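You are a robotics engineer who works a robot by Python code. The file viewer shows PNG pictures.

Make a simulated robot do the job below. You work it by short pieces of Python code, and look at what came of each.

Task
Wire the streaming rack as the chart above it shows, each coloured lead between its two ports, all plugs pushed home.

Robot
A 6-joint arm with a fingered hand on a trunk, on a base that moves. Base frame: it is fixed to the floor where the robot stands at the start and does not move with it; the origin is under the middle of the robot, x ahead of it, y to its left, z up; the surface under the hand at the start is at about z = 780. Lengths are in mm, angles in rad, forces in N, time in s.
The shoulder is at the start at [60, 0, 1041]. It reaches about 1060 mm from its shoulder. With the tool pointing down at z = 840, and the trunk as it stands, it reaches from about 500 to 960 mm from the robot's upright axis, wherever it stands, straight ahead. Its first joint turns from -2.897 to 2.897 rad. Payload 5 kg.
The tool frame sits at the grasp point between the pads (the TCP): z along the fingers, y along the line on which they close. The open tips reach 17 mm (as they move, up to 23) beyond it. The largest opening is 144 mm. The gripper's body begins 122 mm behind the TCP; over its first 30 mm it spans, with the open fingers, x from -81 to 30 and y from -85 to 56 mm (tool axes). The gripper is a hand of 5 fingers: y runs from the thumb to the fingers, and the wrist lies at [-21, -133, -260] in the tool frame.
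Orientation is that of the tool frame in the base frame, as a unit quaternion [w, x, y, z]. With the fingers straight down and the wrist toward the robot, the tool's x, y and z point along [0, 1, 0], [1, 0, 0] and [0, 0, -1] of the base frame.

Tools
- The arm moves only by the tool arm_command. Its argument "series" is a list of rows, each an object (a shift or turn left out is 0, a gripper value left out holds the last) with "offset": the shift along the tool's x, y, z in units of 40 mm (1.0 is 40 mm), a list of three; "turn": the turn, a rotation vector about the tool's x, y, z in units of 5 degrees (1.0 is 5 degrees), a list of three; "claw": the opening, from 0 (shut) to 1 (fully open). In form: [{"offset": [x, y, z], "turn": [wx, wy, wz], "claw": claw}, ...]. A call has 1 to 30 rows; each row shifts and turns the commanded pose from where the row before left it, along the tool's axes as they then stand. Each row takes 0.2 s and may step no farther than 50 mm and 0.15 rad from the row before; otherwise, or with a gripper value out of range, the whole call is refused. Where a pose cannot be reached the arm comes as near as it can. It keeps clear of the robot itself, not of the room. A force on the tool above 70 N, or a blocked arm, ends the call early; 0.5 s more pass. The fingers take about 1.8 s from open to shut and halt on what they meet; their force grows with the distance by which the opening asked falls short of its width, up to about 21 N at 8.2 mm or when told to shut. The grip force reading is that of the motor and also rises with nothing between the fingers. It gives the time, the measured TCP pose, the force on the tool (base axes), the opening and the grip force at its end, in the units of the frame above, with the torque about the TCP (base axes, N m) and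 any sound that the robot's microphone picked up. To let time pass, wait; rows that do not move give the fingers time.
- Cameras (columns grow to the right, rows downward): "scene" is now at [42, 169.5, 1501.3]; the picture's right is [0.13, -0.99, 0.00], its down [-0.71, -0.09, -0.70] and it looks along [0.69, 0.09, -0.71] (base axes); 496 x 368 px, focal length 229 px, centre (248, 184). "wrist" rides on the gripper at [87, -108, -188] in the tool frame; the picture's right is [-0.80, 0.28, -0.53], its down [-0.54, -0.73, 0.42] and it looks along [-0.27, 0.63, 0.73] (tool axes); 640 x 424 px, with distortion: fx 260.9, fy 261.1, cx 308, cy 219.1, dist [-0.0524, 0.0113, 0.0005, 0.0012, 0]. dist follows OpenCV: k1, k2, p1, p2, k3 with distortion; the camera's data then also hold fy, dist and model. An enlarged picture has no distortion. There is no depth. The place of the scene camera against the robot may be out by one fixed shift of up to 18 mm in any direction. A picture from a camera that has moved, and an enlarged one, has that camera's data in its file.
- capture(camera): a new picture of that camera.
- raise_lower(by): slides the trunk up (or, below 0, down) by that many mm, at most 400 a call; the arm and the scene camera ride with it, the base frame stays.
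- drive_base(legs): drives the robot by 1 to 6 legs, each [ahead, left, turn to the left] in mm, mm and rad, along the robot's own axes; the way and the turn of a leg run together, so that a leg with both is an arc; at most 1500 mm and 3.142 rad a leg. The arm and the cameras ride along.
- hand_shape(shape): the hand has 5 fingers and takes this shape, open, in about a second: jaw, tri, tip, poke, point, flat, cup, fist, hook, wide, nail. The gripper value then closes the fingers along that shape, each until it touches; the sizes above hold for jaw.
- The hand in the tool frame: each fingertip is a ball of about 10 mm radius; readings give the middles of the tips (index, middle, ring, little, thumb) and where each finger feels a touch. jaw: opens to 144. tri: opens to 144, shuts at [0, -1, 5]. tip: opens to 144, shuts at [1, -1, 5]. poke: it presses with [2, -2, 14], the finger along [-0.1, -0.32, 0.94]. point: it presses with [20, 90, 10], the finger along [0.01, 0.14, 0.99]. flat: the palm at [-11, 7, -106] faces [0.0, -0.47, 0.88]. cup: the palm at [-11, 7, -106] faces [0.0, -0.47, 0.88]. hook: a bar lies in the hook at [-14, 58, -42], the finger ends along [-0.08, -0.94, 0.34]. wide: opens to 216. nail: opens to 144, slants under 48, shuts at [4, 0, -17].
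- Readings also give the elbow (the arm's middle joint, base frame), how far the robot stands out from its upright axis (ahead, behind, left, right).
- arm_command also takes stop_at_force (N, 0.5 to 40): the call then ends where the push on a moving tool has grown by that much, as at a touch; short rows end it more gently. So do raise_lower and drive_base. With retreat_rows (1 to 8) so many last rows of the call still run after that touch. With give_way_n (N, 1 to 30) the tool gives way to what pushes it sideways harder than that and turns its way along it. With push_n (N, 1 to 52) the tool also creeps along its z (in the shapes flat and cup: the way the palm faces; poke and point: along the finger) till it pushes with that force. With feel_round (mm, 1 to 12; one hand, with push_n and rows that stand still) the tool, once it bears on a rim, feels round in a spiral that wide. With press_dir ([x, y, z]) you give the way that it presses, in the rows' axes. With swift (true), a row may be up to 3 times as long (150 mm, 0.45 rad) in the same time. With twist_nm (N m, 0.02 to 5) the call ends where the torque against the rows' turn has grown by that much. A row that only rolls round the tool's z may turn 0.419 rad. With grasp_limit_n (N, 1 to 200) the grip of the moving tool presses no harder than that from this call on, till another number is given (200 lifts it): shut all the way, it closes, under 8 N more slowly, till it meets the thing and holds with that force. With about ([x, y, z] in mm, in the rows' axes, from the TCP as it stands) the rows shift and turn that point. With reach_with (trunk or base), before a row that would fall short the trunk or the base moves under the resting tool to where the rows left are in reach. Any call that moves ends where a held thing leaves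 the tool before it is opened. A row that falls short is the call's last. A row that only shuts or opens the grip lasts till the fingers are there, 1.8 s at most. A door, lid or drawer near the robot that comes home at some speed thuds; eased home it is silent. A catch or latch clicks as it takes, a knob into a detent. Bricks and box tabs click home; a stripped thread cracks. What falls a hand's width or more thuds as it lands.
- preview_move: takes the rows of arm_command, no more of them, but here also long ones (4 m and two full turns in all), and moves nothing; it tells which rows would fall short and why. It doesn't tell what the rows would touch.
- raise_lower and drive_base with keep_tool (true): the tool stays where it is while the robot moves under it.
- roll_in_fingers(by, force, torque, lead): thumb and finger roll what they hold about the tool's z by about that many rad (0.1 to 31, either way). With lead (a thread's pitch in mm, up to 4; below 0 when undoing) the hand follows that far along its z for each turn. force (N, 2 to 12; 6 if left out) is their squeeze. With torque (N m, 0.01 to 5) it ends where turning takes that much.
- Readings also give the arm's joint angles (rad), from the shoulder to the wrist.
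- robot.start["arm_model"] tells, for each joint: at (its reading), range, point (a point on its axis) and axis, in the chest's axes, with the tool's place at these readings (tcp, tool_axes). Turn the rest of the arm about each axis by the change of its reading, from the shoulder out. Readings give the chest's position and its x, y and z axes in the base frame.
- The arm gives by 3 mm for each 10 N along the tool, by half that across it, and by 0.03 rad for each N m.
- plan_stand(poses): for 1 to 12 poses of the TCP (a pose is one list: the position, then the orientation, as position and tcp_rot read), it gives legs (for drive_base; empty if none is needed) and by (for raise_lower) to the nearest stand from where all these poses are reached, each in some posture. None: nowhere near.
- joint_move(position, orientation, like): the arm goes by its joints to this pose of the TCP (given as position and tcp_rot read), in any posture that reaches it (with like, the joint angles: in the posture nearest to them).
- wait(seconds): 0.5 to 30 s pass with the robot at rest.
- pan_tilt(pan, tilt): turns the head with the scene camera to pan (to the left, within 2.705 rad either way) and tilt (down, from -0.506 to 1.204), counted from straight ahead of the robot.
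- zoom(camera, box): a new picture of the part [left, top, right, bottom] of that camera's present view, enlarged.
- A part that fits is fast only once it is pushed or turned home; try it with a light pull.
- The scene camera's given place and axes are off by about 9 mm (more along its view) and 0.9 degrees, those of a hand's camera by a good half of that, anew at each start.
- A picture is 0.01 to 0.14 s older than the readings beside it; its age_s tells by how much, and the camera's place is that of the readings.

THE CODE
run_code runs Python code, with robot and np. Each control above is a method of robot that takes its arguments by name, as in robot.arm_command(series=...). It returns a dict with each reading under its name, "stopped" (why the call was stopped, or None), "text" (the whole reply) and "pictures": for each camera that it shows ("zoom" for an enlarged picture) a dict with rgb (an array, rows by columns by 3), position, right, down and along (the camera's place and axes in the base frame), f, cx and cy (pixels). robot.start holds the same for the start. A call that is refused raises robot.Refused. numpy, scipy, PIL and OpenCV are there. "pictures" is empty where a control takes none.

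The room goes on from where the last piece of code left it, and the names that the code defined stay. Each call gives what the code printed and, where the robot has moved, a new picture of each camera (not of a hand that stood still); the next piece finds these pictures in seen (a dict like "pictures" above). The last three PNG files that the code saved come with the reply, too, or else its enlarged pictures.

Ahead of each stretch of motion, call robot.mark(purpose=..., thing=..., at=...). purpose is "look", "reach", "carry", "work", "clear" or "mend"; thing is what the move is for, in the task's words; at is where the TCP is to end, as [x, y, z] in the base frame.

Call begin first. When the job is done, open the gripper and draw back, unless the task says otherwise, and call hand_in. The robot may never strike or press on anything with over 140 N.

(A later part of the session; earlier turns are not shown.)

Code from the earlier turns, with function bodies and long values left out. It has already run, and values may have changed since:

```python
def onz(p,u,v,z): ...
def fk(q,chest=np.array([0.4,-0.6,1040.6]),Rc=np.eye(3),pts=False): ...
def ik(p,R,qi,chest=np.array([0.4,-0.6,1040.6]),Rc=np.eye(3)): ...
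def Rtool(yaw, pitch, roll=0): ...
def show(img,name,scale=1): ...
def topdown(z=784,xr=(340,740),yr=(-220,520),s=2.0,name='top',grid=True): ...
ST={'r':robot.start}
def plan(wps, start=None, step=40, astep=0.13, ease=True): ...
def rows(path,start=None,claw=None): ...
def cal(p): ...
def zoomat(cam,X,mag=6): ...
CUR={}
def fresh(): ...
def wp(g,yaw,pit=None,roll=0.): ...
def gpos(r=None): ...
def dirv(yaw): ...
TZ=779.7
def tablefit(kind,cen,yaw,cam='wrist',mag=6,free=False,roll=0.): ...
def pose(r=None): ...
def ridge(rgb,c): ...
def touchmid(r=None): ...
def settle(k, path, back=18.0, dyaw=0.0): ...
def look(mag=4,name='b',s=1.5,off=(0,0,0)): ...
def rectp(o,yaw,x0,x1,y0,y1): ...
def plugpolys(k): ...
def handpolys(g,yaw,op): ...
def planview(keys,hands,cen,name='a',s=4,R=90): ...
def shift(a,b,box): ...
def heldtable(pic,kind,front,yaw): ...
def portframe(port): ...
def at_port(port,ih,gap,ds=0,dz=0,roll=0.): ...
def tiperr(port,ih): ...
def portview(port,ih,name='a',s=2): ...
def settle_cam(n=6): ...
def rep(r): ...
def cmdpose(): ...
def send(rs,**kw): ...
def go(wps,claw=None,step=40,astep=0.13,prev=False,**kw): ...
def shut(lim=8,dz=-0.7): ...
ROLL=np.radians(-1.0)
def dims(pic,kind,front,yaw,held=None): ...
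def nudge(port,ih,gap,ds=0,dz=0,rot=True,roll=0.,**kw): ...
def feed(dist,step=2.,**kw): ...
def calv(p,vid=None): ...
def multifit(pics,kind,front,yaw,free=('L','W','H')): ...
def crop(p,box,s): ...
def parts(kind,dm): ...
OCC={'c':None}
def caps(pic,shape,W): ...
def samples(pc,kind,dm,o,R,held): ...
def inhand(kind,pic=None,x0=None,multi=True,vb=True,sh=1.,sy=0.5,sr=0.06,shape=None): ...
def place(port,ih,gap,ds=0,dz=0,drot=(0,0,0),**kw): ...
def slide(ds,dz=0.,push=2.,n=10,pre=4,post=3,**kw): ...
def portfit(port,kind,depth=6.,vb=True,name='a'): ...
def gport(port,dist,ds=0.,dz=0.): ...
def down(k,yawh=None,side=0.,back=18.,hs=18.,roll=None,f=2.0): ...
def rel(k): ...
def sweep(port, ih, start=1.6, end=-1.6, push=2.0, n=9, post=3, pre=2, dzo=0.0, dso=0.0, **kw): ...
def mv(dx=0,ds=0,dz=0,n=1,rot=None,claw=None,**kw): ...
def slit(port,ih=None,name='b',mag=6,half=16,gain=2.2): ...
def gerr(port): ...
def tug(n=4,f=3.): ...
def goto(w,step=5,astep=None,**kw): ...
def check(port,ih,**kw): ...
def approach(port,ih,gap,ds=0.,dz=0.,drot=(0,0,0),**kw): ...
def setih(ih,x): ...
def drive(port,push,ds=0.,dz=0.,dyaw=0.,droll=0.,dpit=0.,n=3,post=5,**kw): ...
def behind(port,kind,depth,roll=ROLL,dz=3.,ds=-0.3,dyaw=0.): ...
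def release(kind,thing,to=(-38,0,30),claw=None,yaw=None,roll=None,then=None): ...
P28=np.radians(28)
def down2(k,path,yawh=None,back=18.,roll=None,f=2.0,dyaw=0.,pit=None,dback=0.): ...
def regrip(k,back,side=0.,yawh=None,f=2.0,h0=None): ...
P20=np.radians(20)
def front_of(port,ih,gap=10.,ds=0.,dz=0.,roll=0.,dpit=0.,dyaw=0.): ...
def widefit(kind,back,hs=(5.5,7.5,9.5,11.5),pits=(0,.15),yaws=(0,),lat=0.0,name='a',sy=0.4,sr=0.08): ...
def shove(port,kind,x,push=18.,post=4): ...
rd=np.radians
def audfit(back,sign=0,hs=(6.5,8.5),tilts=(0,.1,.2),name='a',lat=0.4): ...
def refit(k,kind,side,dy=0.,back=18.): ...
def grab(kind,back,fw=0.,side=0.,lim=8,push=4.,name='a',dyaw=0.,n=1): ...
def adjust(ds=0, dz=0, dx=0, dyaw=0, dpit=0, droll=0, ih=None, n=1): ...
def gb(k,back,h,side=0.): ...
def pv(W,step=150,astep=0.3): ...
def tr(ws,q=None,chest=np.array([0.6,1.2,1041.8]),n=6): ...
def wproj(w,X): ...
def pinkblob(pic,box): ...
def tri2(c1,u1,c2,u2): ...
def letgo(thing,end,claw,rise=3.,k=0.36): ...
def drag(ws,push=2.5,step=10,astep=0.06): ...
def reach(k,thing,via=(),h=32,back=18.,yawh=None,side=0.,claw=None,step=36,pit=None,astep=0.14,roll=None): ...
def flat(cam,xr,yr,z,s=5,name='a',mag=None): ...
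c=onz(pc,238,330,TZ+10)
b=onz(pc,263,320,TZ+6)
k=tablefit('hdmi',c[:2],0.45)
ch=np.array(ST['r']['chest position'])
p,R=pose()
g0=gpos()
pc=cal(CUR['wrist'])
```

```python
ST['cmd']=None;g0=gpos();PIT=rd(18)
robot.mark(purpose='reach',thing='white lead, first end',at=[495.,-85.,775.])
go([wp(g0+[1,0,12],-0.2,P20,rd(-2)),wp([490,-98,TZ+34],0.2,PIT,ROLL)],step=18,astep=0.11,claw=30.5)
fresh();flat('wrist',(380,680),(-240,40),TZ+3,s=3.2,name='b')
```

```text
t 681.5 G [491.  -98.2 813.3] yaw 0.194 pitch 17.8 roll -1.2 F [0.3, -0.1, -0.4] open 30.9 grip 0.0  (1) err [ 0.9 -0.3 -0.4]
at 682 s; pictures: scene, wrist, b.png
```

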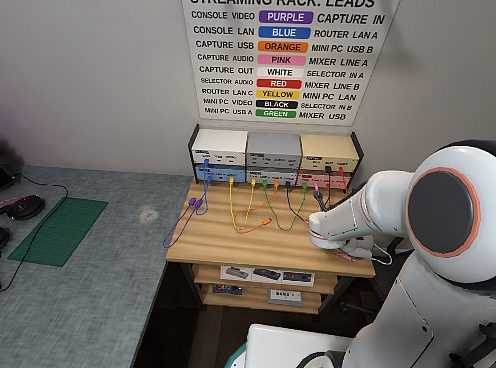

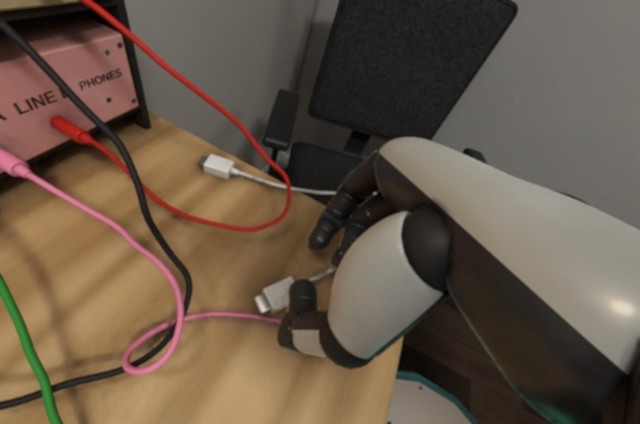

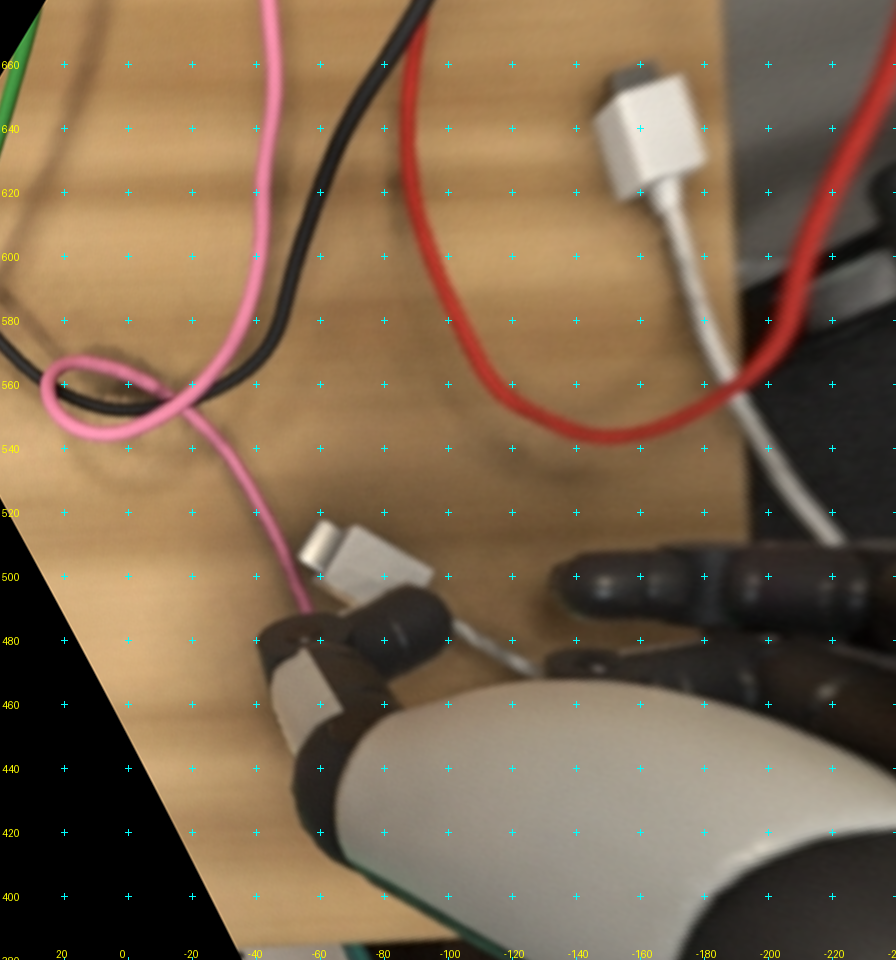

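```python
OCC['c']=None;k=tablefit('hdmi',(501,-77),1.05);show(np.array(k['im']),'a',1.2)
qc=np.array(ST['r']['joint angles']);ch=np.array(ST['r']['chest position'])
for dzc in (0,135,-150):
  for pit in (5,10,15,20):
    s=''
    for y_ in (1.05,0.9,0.75,0.6):
        q,e=tr([wp(gb(k,21,12),y_,rd(pit),ROLL)],chest=ch+[0,0,dzc],n=8);s+=' %5.2f/%4.2f/%5.2f(%.0f)'%(q[6],q[3],q[5],e)
    print(dzc,pit,s)
```

```text
hdmi front [506.4  -62.87 785.73] yaw 1.042 pitch 0.8 roll 0.1 good 0.80
0 5   2.83/2.56/ 0.31(5)  2.59/2.55/ 0.38(0)  2.44/2.53/ 0.48(0)  2.36/2.50/ 0.58(0)
0 10   3.00/2.57/ 0.29(14)  2.92/2.57/ 0.34(7)  2.73/2.57/ 0.43(2)  2.62/2.55/ 0.52(0)
0 15   3.00/2.56/ 0.26(35)  3.00/2.57/ 0.32(20)  3.00/2.57/ 0.39(12)  2.85/2.57/ 0.49(7)
0 20   3.00/2.55/ 0.22(57)  3.00/2.57/ 0.29(41)  3.00/2.57/ 0.36(29)  3.00/2.57/ 0.46(20)
135 5   2.97/2.44/ 0.66(21)  3.00/2.44/ 0.71(9)  3.00/2.43/ 0.71(4)  2.98/2.40/ 0.72(0)
135 10   3.00/2.44/ 0.65(41)  3.00/2.44/ 0.68(33)  3.00/2.42/ 0.68(27)  3.00/2.40/ 0.69(21)
135 15   3.00/2.44/ 0.64(64)  3.00/2.43/ 0.64(58)  3.00/2.41/ 0.64(51)  3.00/2.40/ 0.67(44)
135 20   3.00/2.43/ 0.64(89)  3.00/2.42/ 0.60(82)  3.00/2.40/ 0.61(74)  3.00/2.39/ 0.64(67)
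-150 5   0.71/2.48/ 0.36(0)  1.09/2.47/ 0.48(0)  1.32/2.45/ 0.62(0)  1.48/2.42/ 0.77(0)
-150 10   0.40/2.50/ 0.27(4)  1.01/2.50/ 0.36(1)  1.35/2.49/ 0.50(0)  1.55/2.47/ 0.65(0)
-150 15  -0.10/2.52/ 0.24(9)  0.80/2.53/ 0.24(6)  1.37/2.53/ 0.37(2)  1.64/2.52/ 0.53(0)
-150 20  -0.62/2.54/ 0.28(14)  0.27/2.56/ 0.16(12)  1.32/2.57/ 0.24(9)  1.75/2.57/ 0.41(5)
at 682 s; pictures: a.png
```

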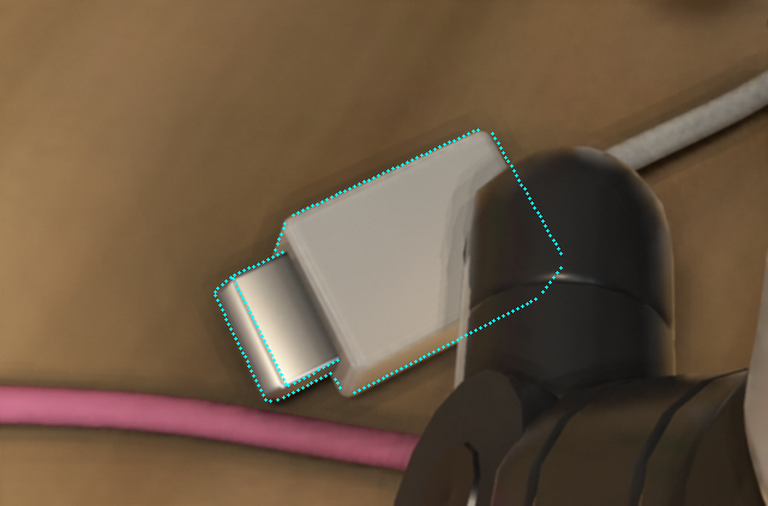

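```python
for pit in (18,24):
    W=[wp(gb(k,21,30),0.92,rd(pit),ROLL),wp(gb(k,21,11),0.92,rd(pit),ROLL)]
    st=cmdpose();rs=rows(plan(W,start=st,step=150,astep=0.3),start=st);print(robot.preview_move(series=rs[:30])['text'][:520].split('\n')[0])
def sols(w,chest,N=40):
    out=[];R=Rtool(*w[1]);rng=np.random.default_rng(0)
    for i in range(N):
        q0=qc.copy();q0[4]=rng.uniform(-2.8,2.8);q0[5]=rng.uniform(-1.5,1.5);q0[6]=rng.uniform(-3,3)
        q,e=ik(w[0],R,q0,chest=chest)
        if e<1.5 and not any(np.abs(q-o).max()<0.1 for o in out): out.append(q)
    return out
for dzc in (0,-100,-200):
  for pit in (18,26):
    print(dzc,pit,[np.round(q,2) for q in sols(wp(gb(k,21,12),0.92,rd(pit),ROLL),ch+[0,0,dzc],N=14)])
```

```text
would fall short: row 2, 3, 4 (row 2: joint 3 at its end (1 is at the shoulder); short by 6.0 mm and 0.244 rad; the last pose is in reach with the trunk moved by 100.0 mm; with reach_with the robot looks for a place from which the rows are in reach)
would fall short: row 2, 3, 4 (row 2: joint 3 at its end (1 is at the shoulder); short by 8.0 mm and 0.279 rad; the last pose is in reach with the trunk moved by 100.0 mm; with reach_with the robot looks for a place from which the rows are in reach)
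0 18 []
0 26 []
-100 18 []
-100 26 []
-200 18 [array([ 0.28, -0.39,  0.  ,  2.48, -0.07,  0.37,  0.36])]
-200 26 [array([ 0.39, -0.39,  0.  ,  2.53,  0.57,  0.34, -0.23])]
at 682 s; pictures: scene, wrist
```

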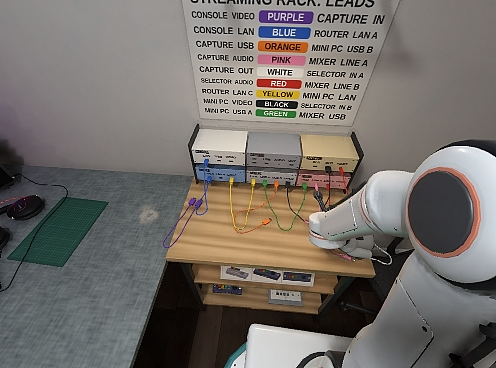

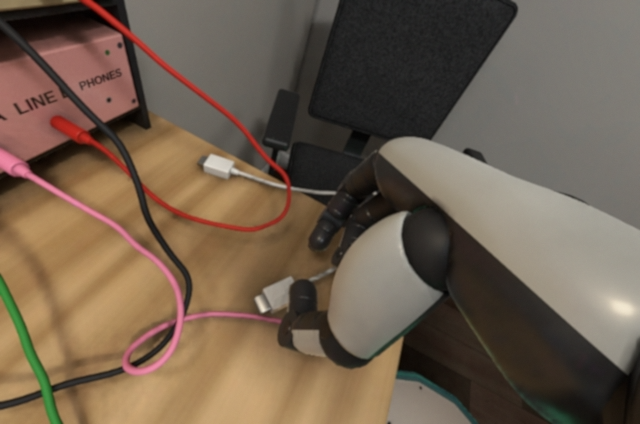

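```python
q=qc.copy();p,R=fk(q,ch)
for dzc in np.arange(-20,-221,-20):
    q,e=ik(p,R,q,chest=ch+[0,0,dzc]);
    if dzc%60==0 or dzc==-200: print(dzc,np.round(q,2),round(e,1))
    if dzc==-200: ql=q.copy()
cl=ch+[0,0,-200]
def T(name,ws,q):
    for w in ws:
        q,e=tr([w],q=q,chest=cl,n=8);print(name,np.round(q,2),round(e,1))
    return q
q1=T('w1',[wp(gb(k,21,30),0.6,rd(22),ROLL),wp(gb(k,21,12),0.98,rd(22),ROLL)],ql)
q2=T('cap_out',[wp([500,0,900],0.4,rd(22),ROLL),wp([695,89,936],0.0,rd(22),ROLL)],q1)
q3=T('w2',[wp([520,-100,850],-0.5,P28,ROLL),wp([520,-120,792],-1.3,P28,ROLL)],q2)
q4=T('p1',[wp([440,-110,792],-1.9,P20,ROLL)],q3)
q5=T('o2',[wp([535,170,792],-0.75,P28,ROLL),wp([590,444,792],-0.3,P28,ROLL),wp([690,324,936],0,P28,ROLL)],q2)
```

```text
-60 [-0.06 -0.03  0.    2.52 -1.44  0.77  2.37] 0.0
-120 [-0.06 -0.18  0.    2.47 -1.26  0.86  2.07] 0.0
-180 [-0.06 -0.29  0.    2.4  -1.15  0.99  1.83] 0.0
-200 [-0.06 -0.32  0.    2.37 -1.13  1.03  1.75] 0.0
w1 [ 0.12 -0.44  0.    2.49 -0.77  0.53  1.33] 0.0
w1 [ 0.37 -0.38  0.    2.5   0.42  0.38 -0.17] 0.0
cap_out [-0.28 -0.44  0.    2.26 -1.07  1.17  1.58] 0.0
cap_out [-0.41  0.34  0.    1.36 -1.3   1.74  1.67] 0.0
w2 [-0.21 -0.03  0.    2.06 -1.3   1.63  2.23] 0.0
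w2 [-0.08  0.41  0.    1.65 -1.24  2.12  2.48] 0.0
p1 [ 0.1   0.36  0.    1.68 -0.98  2.31  2.65] 0.0
o2 [-0.66  0.5   0.    1.51 -1.28  2.2   2.43] 0.0
o2 [-0.95  1.17  0.    0.38 -1.97  2.86  1.5 ] 3.9
o2 [-0.75  0.74  0.    0.78 -1.56  2.18  1.62] 0.0
at 682 s; pictures: none, as the robot has not moved
```

```python
r=robot.raise_lower(by=-200,keep_tool=True);ST['r']=r;ST['cmd']=None
print(r['stopped'],r['joint angles'],r['chest position'],gpos(),r['time'])
PIT=rd(22);yh=k['yaw']-0.05
W=[wp(gb(k,21,32)+[0,-4,0],0.6,rd(20),ROLL),wp(gb(k,21,28),yh,PIT,ROLL)]
pv(W+[wp(gb(k,21,10),yh,PIT,ROLL)],step=20,astep=0.1)
```

```text
None [-0.059, -0.318, 0.0, 2.37, -1.122, 1.031, 1.758] [0.6, -0.1, 844.0] [490.99 -98.2  813.29] 685.0
10 would fall short: row 7 (row 7: the arm would meet the robot's body; short by 2.0 mm and 0.105 rad; another posture of the arm reaches the last pose; with reach_with the robot looks for a place from which the rows are in reach)
at 685 s; pictures: scene, wrist
```

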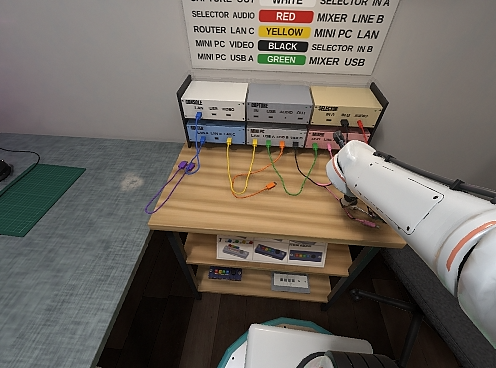

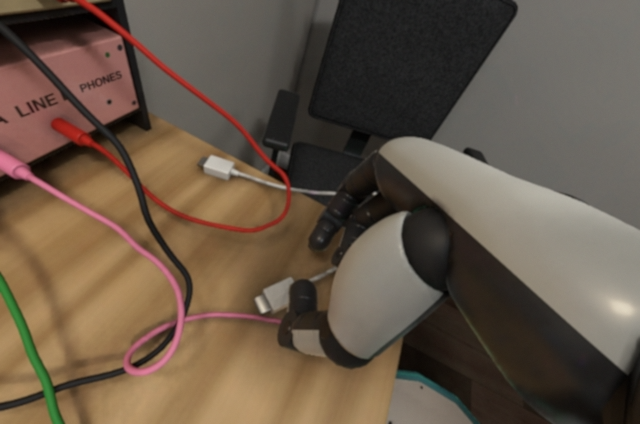

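```python
for pit,dy,h in ((22,0.05,25),(20,0.05,27),(20,0.12,27),(18,0.05,27),(22,0.14,27)):
    yh=k['yaw']-dy
    W=[wp(gb(k,21,h+2)+[0,-3,0],0.6,rd(pit),ROLL),wp(gb(k,21,h),yh,rd(pit),ROLL),wp(gb(k,21,10),yh,rd(pit),ROLL)]
    print(pit,dy,h,end=' ');pv(W,step=20,astep=0.07)
```

```text
22 0.05 25 14 every row is in reach
20 0.05 27 14 every row is in reach
20 0.12 27 13 every row is in reach
18 0.05 27 14 every row is in reach
22 0.14 27 13 would fall short: row 9, 10, 11 (row 9: the arm would meet the robot's body; short by 1.0 mm and 0.07 rad; another posture of the arm reaches the last pose; with reach_with the robot looks for a place from which the rows are in reach)
at 685 s; pictures: scene, wrist
```

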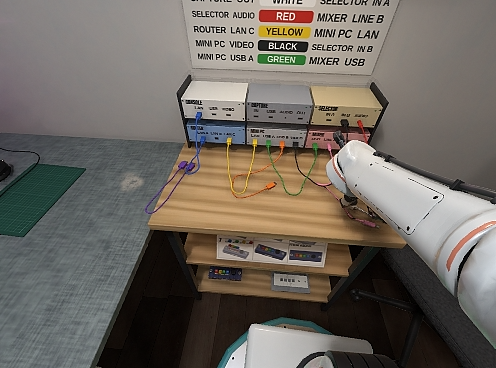

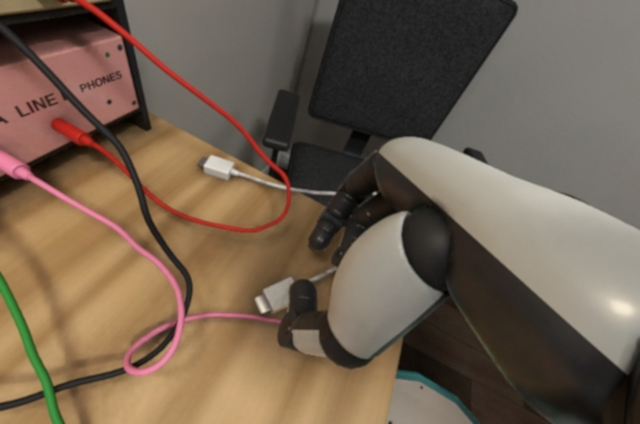

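```python
PIT=P20;yh=k['yaw']-0.04
robot.mark(purpose='reach',thing='white lead, first end',at=[float(x) for x in wp(gb(k,20,11,side=-20),yh-0.12,PIT,ROLL)[0]])
go([wp(gb(k,20,29)+[0,-3,0],0.6,PIT,ROLL),wp(gb(k,20,27),yh,PIT,ROLL)],step=20,astep=0.07,claw=30.5)
fresh();OCC['c']=None;k=tablefit('hdmi',k['front']-14*dirv(k['yaw']),k['yaw']);rel(k);show(np.array(k['im']),'a',1.2)
print(ST['r']['joint angles'])
```

```text
t 688.0 G [493.6 -79.6 808.3] yaw 1.004 pitch 20.2 roll -0.9 F [-0.1, -0.9, 0.0] open 30.9 grip 0.0  (1) err [-2.7  0.6  1.6]
hdmi front [505.34 -62.74 785.68] yaw 1.030 pitch -0.8 roll -0.0 good 0.87
G vs plug: back 20.5 left 1.3 dyaw -0.026
[0.353, -0.398, 0.0, 2.457, 0.269, 0.442, -0.082]
at 688 s; pictures: scene, wrist, a.png
```

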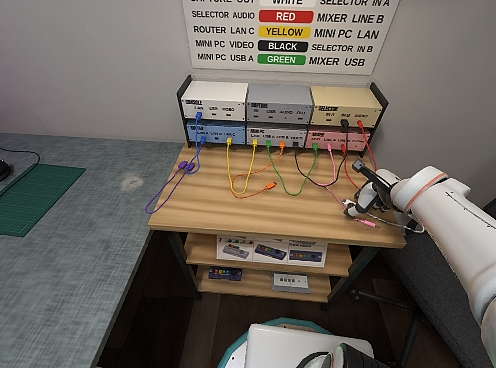

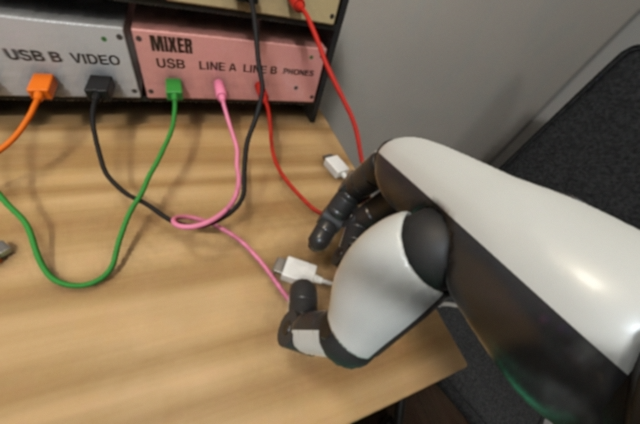

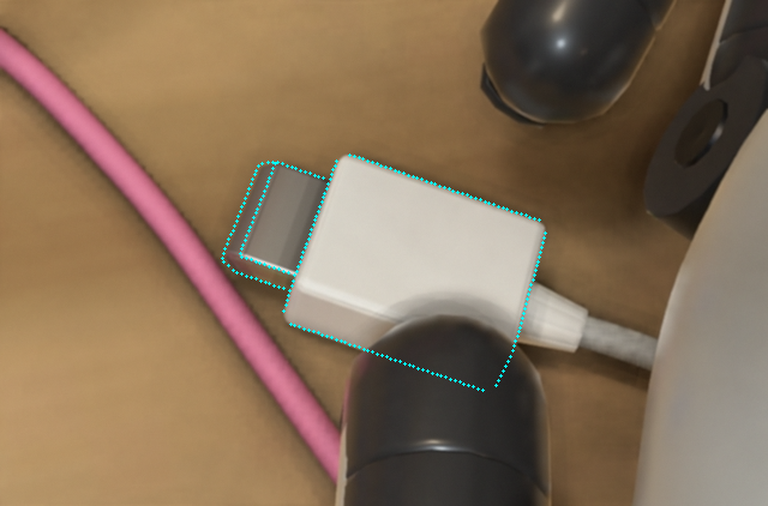

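```python
r=down2(k,[(0,21),(-3,17.5),(-10,16),(-20,14.5)],yawh=k['yaw']-0.04,back=20.5,dyaw=-0.10,pit=PIT,dback=1.5,f=2.2)
k=refit(k,'hdmi',5.,dy=0.,back=20.5)
```

```text
t 690.5 G [510.7 -92.2 791.5] yaw 0.890 pitch 20.3 roll -0.9 F [-0.3, 0.3, 0.4] open 30.9 grip 0.1 STOP (1) err 
   > stopped in row 10: the force on the tool changed by as much as was asked
height 11.8
hdmi front [517.18 -65.8  785.61] yaw 1.170 pitch -0.5 roll -0.0 good 0.84
G vs plug: back 26.8 left -4.3 dyaw -0.279
at 690 s; pictures: scene, wrist, a.png
```

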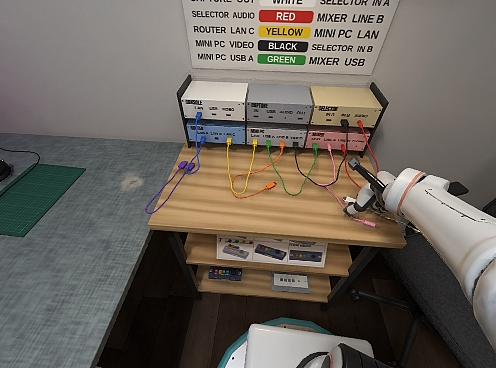

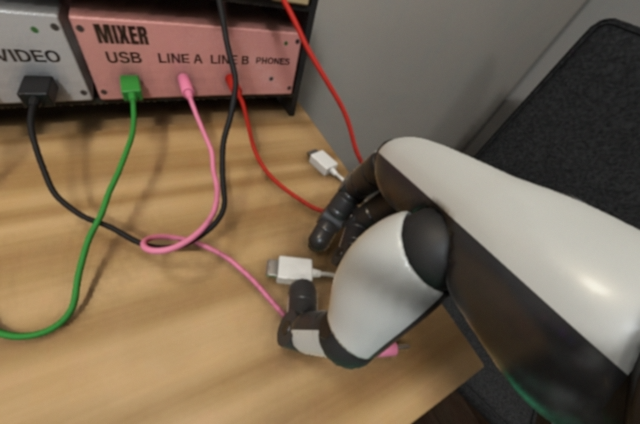

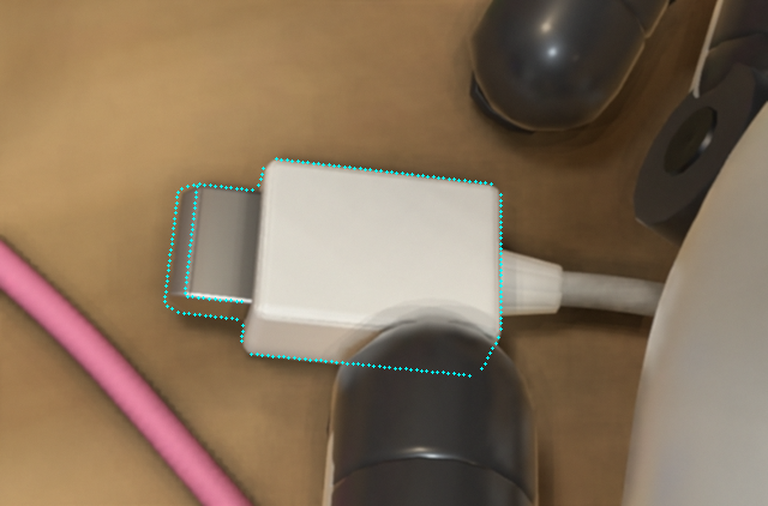

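```python
ST['cmd']=None
pv([wp(gb(k,20.5,12),1.12,PIT,ROLL)],step=3,astep=0.06)
ih=grab('hdmi',20.5,fw=5.0,side=4.5,dyaw=0.22,lim=12,push=3,n=4)
```

```text
5 every row is in reach
t 692.6 G [509.4 -87.3 789.1] yaw 1.113 pitch 20.0 roll -1.3 F [-0.3, 0.2, 1.6] open 15.5 grip 12.1  (1) err 
   > mean force: [-0.57, 0.21, 3.31]
   > touch: [[4.0, 9.3, -15.3], -, -, -, [0.0, -14.1, -11.6]]
height 9.4 [4.8, 17.2, -15.4] [3.0, -20.8, -17.2]
inhand [-21.65  -0.99   3.63] deg [ 1.85 -3.72  1.46] good 0.98
at 693 s; pictures: scene, wrist, a.png
```

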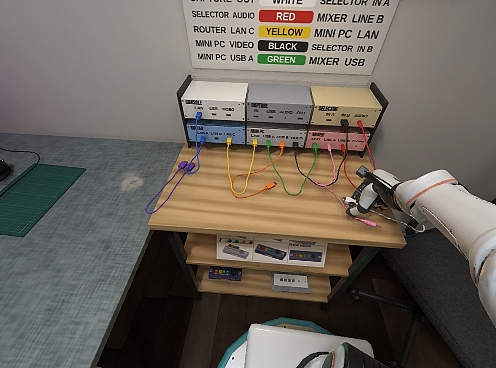

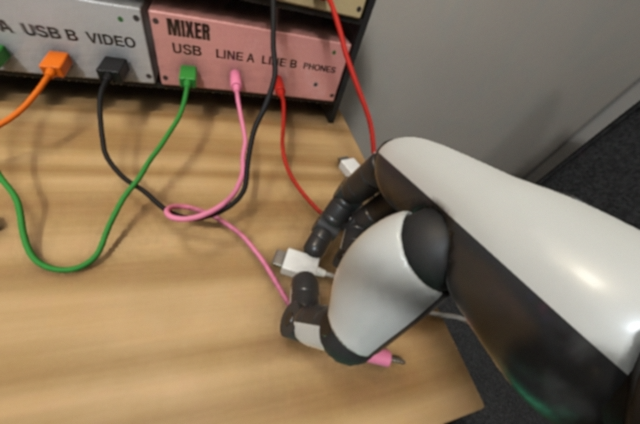

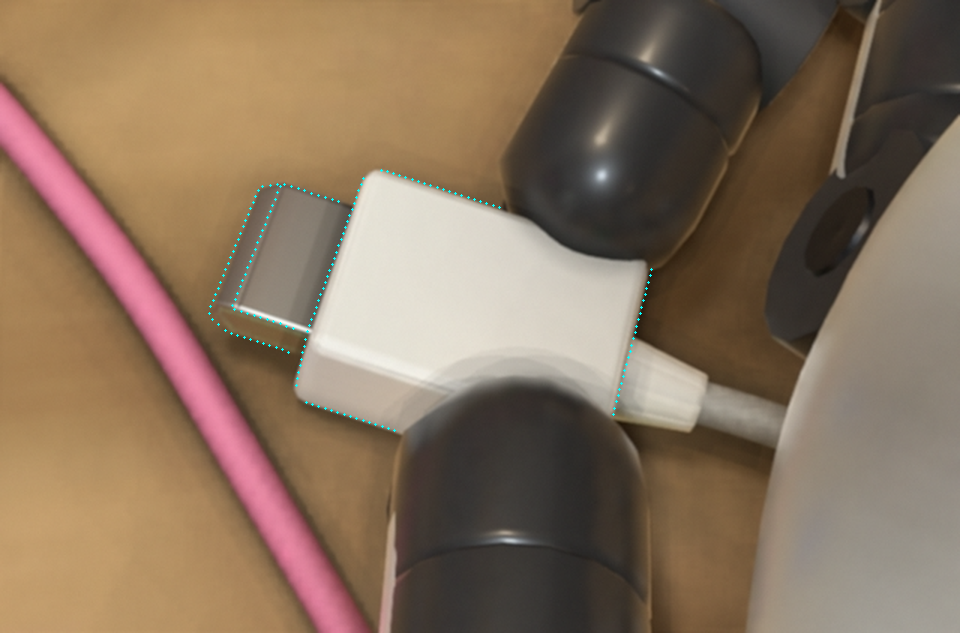

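```python
port='cap_out';ST['cmd']=None;g0=gpos()
w=front_of(port,ih,gap=12,dyaw=-ih['x'][3])
W=[wp(g0+[2,0,10],1.08,PIT,ROLL),wp([512,-72,830],0.72,PIT,ROLL),wp([520,-15,885],0.35,PIT,ROLL),wp([575,55,930],0.12,PIT,ROLL),wp([630,82,940],0.03,PIT,ROLL)]
pv(W+[w],step=26,astep=0.1)
```

```text
17 every row is in reach
at 693 s; pictures: scene, wrist
```

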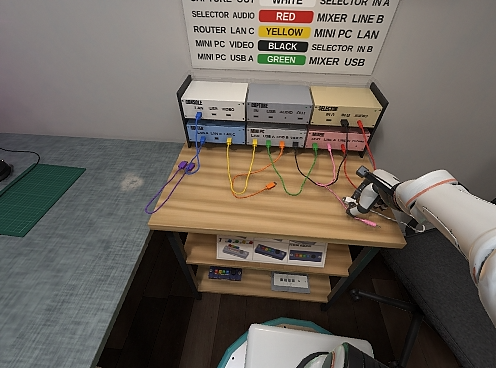

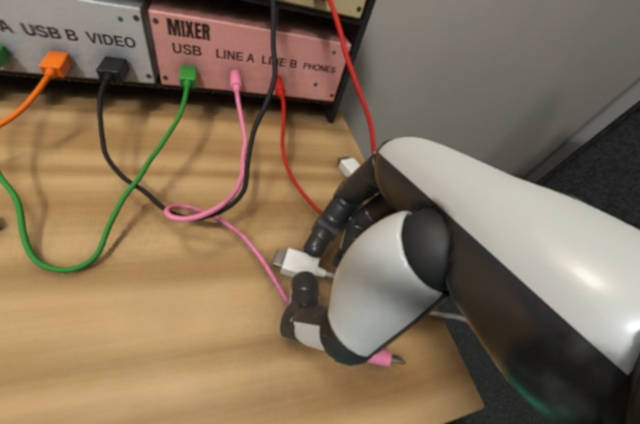

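```python
robot.mark(purpose='carry',thing='white lead to capture OUT',at=[float(x) for x in w[0]])
go(W[:4],step=24,astep=0.1)
fresh();show(CUR['wrist']['rgb'],'b',1.6);topdown(xr=(340,740),yr=(-260,240),s=2.2,name='a')
```

```text
t 696.1 G [575.3  55.7 931.9] yaw 0.120 pitch 19.7 roll -0.9 F [0.1, -0.1, -0.6] open 13.1 grip 5.2  (1) err [0.2 0.7 1.9]
   > touch: [[4.9, 8.9, -15.4], -, -, -, [2.9, -11.7, -16.6]]
at 696 s; pictures: scene, wrist, b.png, a.png
```

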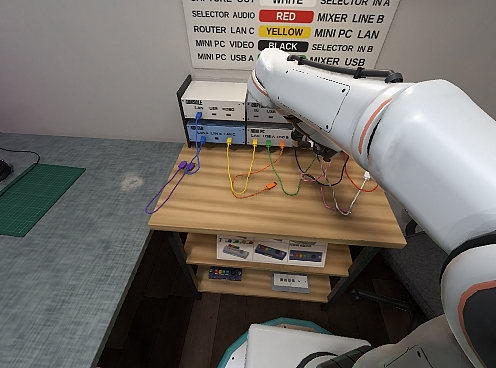

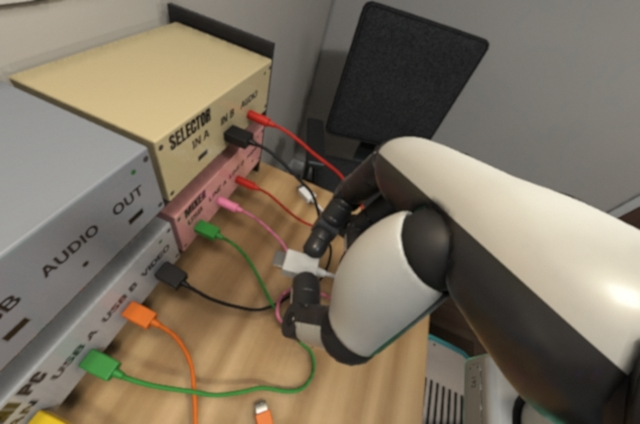

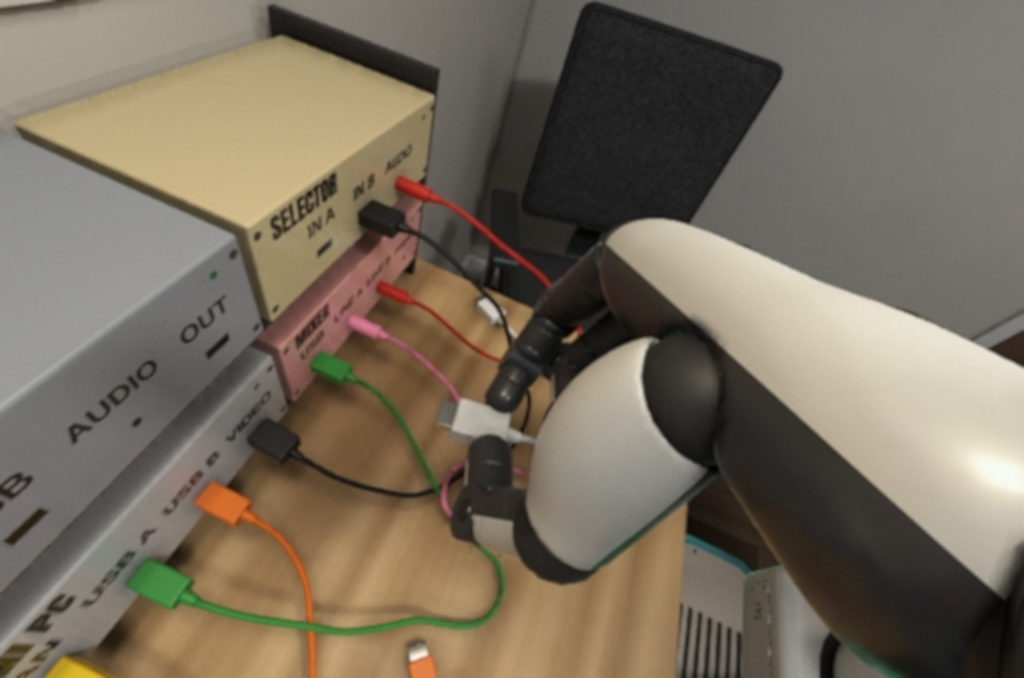

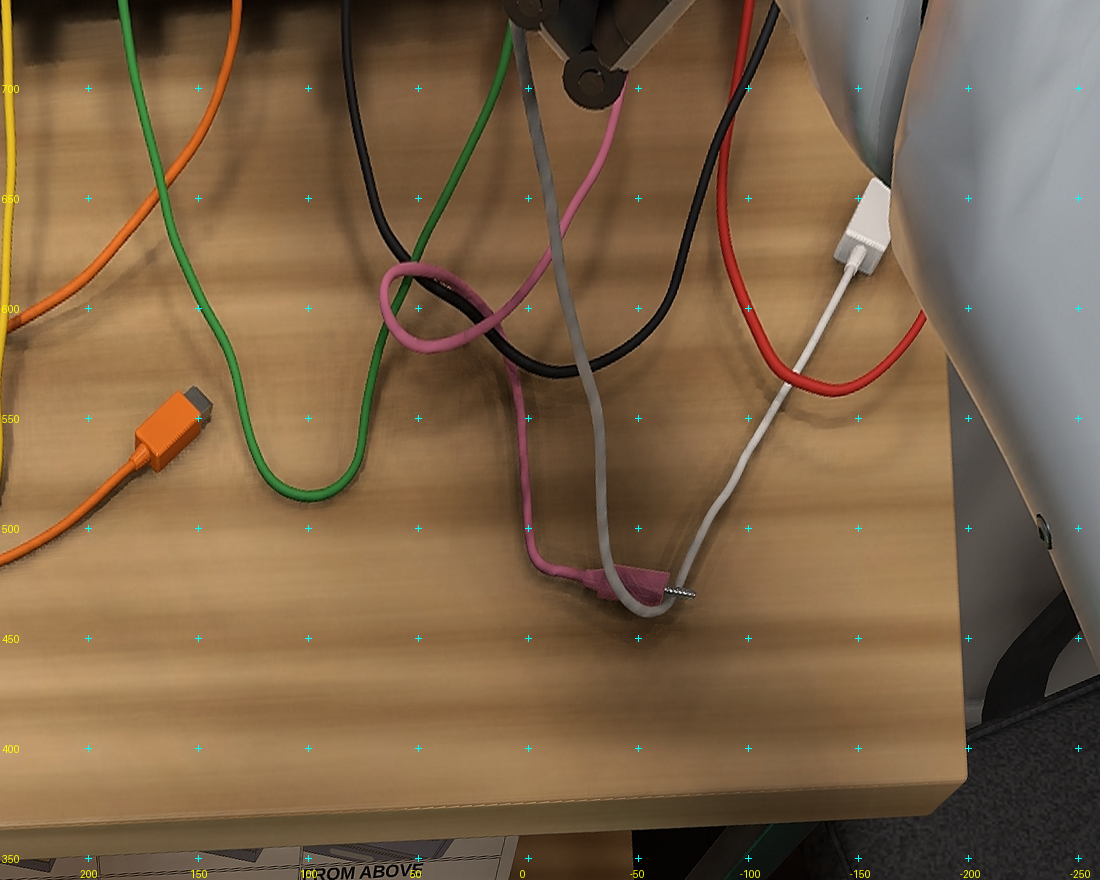

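```python
go([wp([568,30,965],0.1,PIT,ROLL),wp([566,16,1000],0.08,PIT,ROLL)],step=16,astep=0.1)
fresh();topdown(xr=(340,740),yr=(-260,240),s=2.2,name='a');p=zoomat('scene',[500,-40,800],5);show(p['rgb'],'b',2)
```

```text
t 698.0 G [ 565.9   16.2 1001.3] yaw 0.077 pitch 19.9 roll -1.0 F [0.7, 0.2, -0.2] open 12.6 grip 5.6  (1) err [-0.1  0.2  1.3]
   > touch: [[3.7, 8.9, -14.8], -, -, -, [2.5, -12.2, -16.8]]
at 698 s; pictures: scene, wrist, a.png, b.png
```

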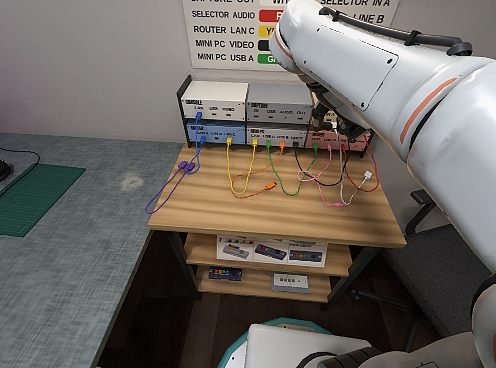

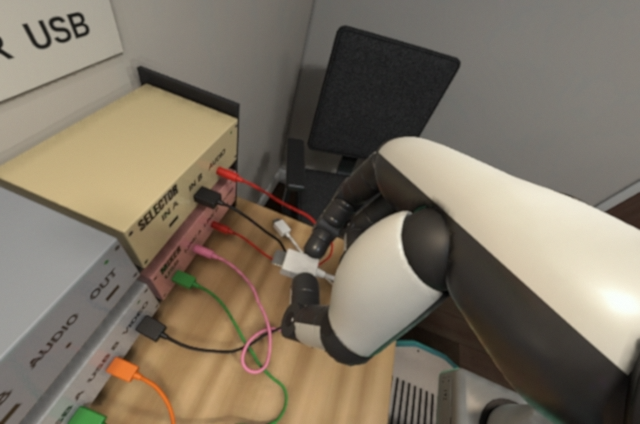

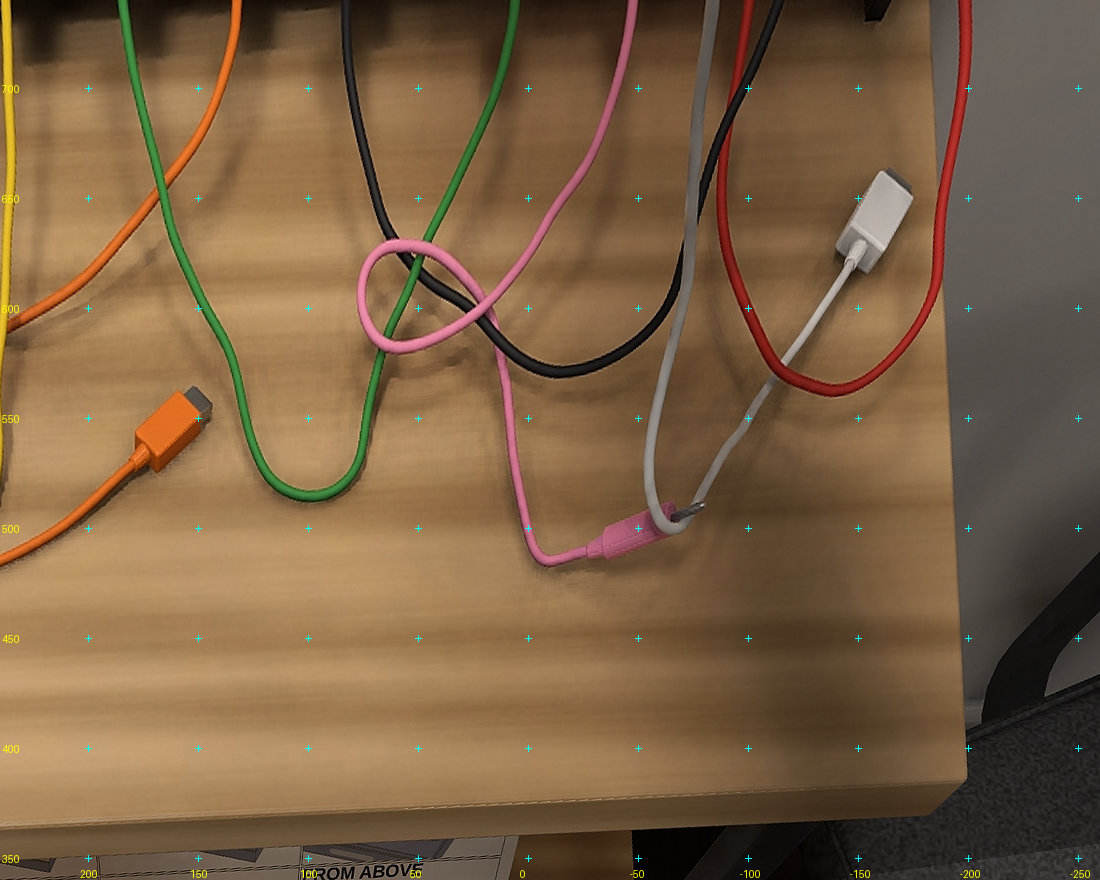

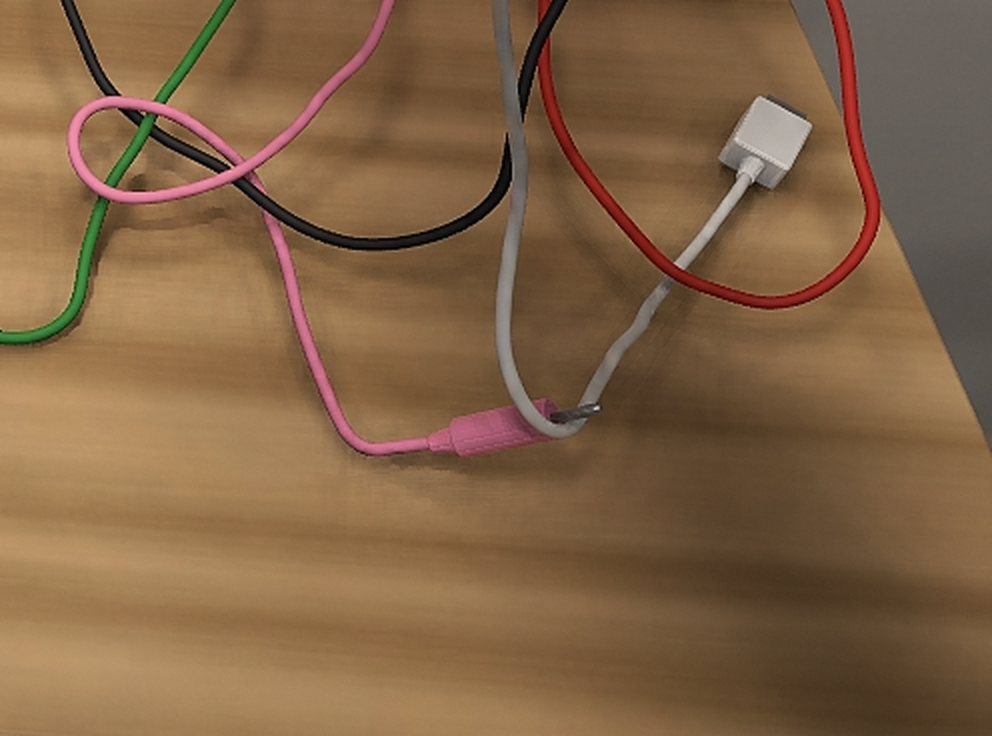

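```python
go([wp([556,-22,1040],0.05,PIT,ROLL)],step=16,astep=0.1)
fresh();topdown(xr=(340,740),yr=(-260,240),s=2.2,name='a');p=zoomat('scene',[500,-40,800],5);show(p['rgb'],'b',2)
```

```text
t 699.6 G [ 556.6  -21.9 1039.2] yaw 0.050 pitch 19.8 roll -0.9 F [-0.2, 0.3, -0.5] open 13.0 grip 5.3  (2) err [ 0.5  0.1 -0.8]
   > touch: [[3.0, 8.1, -15.1], -, -, -, [1.9, -12.7, -16.7]]
at 700 s; pictures: scene, wrist, a.png, b.png
```

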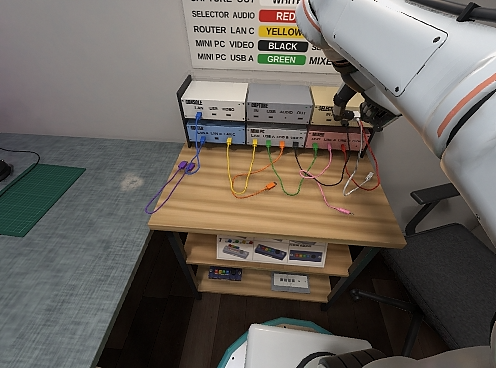

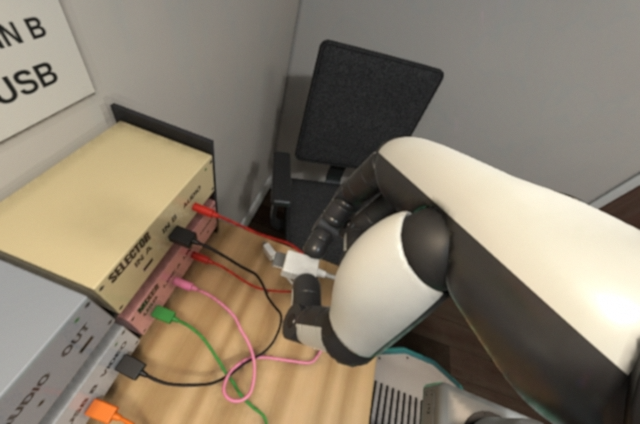

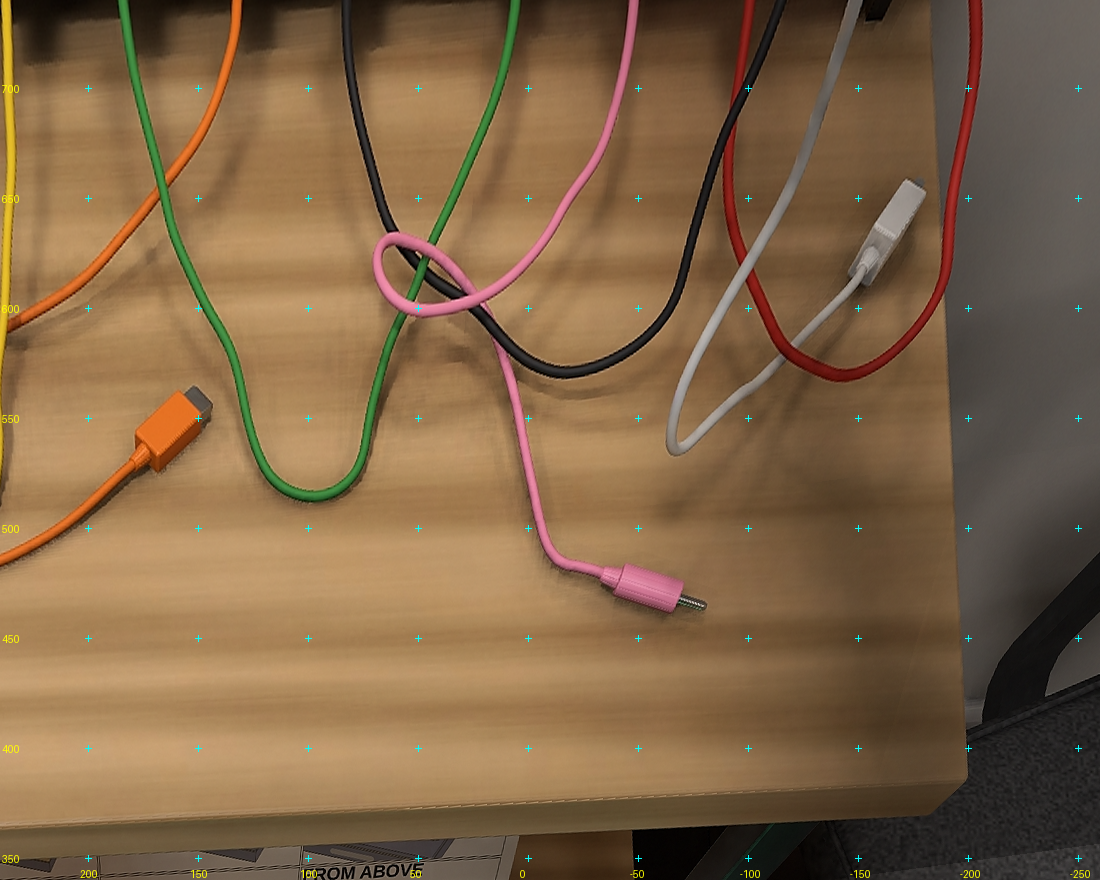

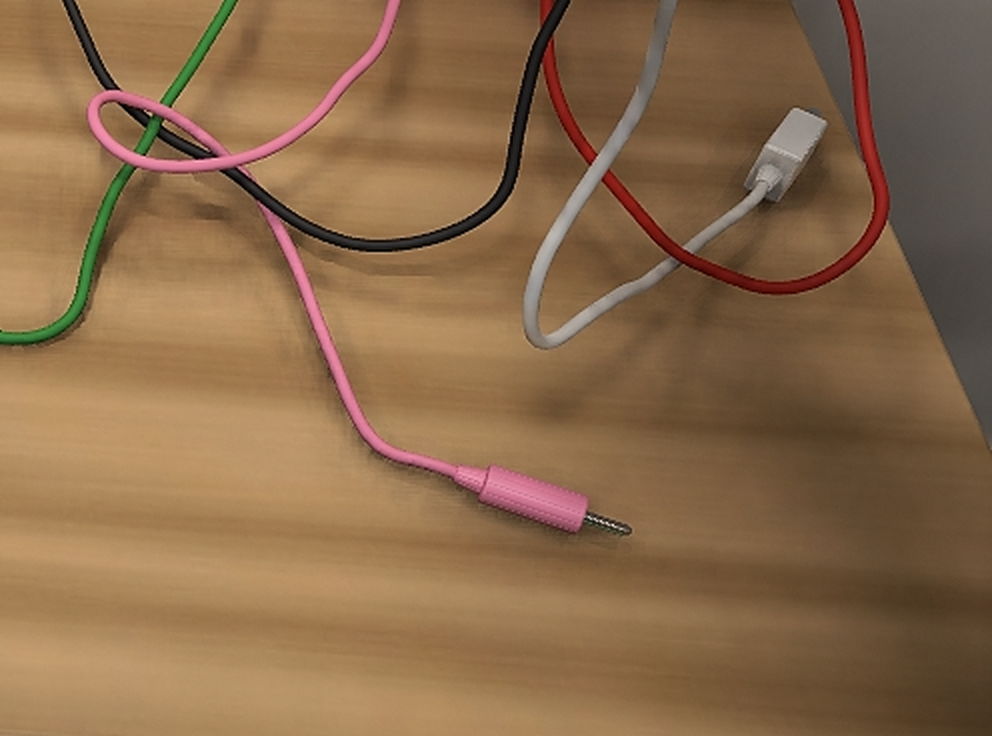

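```python
for yw_,pit in ((0.0,20),(-0.4,20),(-0.4,30),(-0.8,20)):
    W=[wp([480,-60,1070],yw_/2,rd(pit),ROLL),wp([390,-80,1110],yw_,rd(pit),ROLL)]
    print(yw_,pit,end=' ');pv(W,step=30,astep=0.1)
```

```text
0.0 20 8 would fall short: row 6, 7, 8 (row 6: the arm would meet the robot's body; short by 8.0 mm and 0.0 rad; the last pose is in reach with the trunk moved by -100.0 mm; with reach_with the robot looks for a place from which the rows are in reach)
-0.4 20 8 every row is in reach
-0.4 30 8 would fall short: row 8 (row 8: the arm would meet the robot's body; short by 4.0 mm and 0.0 rad; the last pose is in reach with the trunk moved by -50.0 mm; with reach_with the robot looks for a place from which the rows are in reach)
-0.8 20 10 would fall short: row 9, 10 (row 9: joint 5 at its end (1 is at the shoulder); short by 19.0 mm and 0.07 rad; the last pose is in reach with the trunk moved by 100.0 mm; with reach_with the robot looks for a place from which the rows are in reach)
at 700 s; pictures: scene, wrist
```

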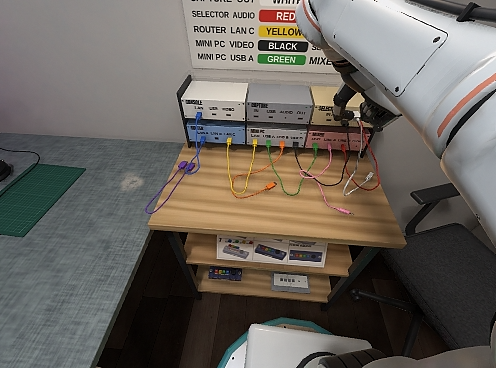

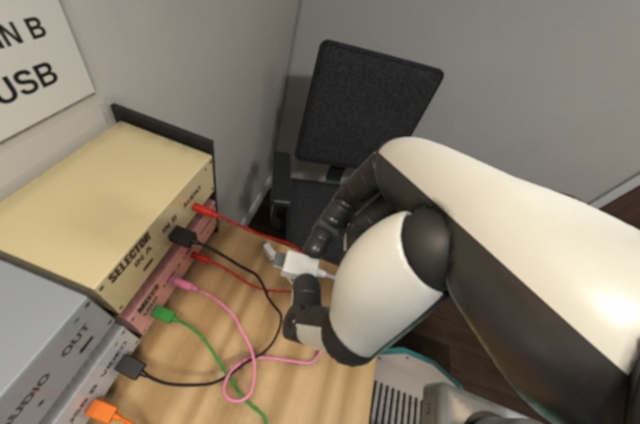

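```python
robot.mark(purpose='work',thing='white lead (draw its other end out)',at=[395.,-105.,1070.])
go([wp([475,-75,1055],-0.2,PIT,ROLL),wp([395,-108,1075],-0.4,PIT,ROLL)],step=22,astep=0.1)
fresh();topdown(xr=(340,740),yr=(-260,240),s=2.2,name='a');show(CUR['wrist']['rgb'],'b',1.6)
```

```text
t 703.0 G [ 397.2 -107.6 1076.7] yaw -0.403 pitch 19.9 roll -0.9 F [-1.3, 0.0, -0.2] open 12.7 grip 5.3  (2) err [2.1 0.4 1.6]
   > touch: [[2.8, 7.7, -15.0], -, -, -, [3.6, -12.6, -16.8]]
at 704 s; pictures: scene, wrist, a.png, b.png
```

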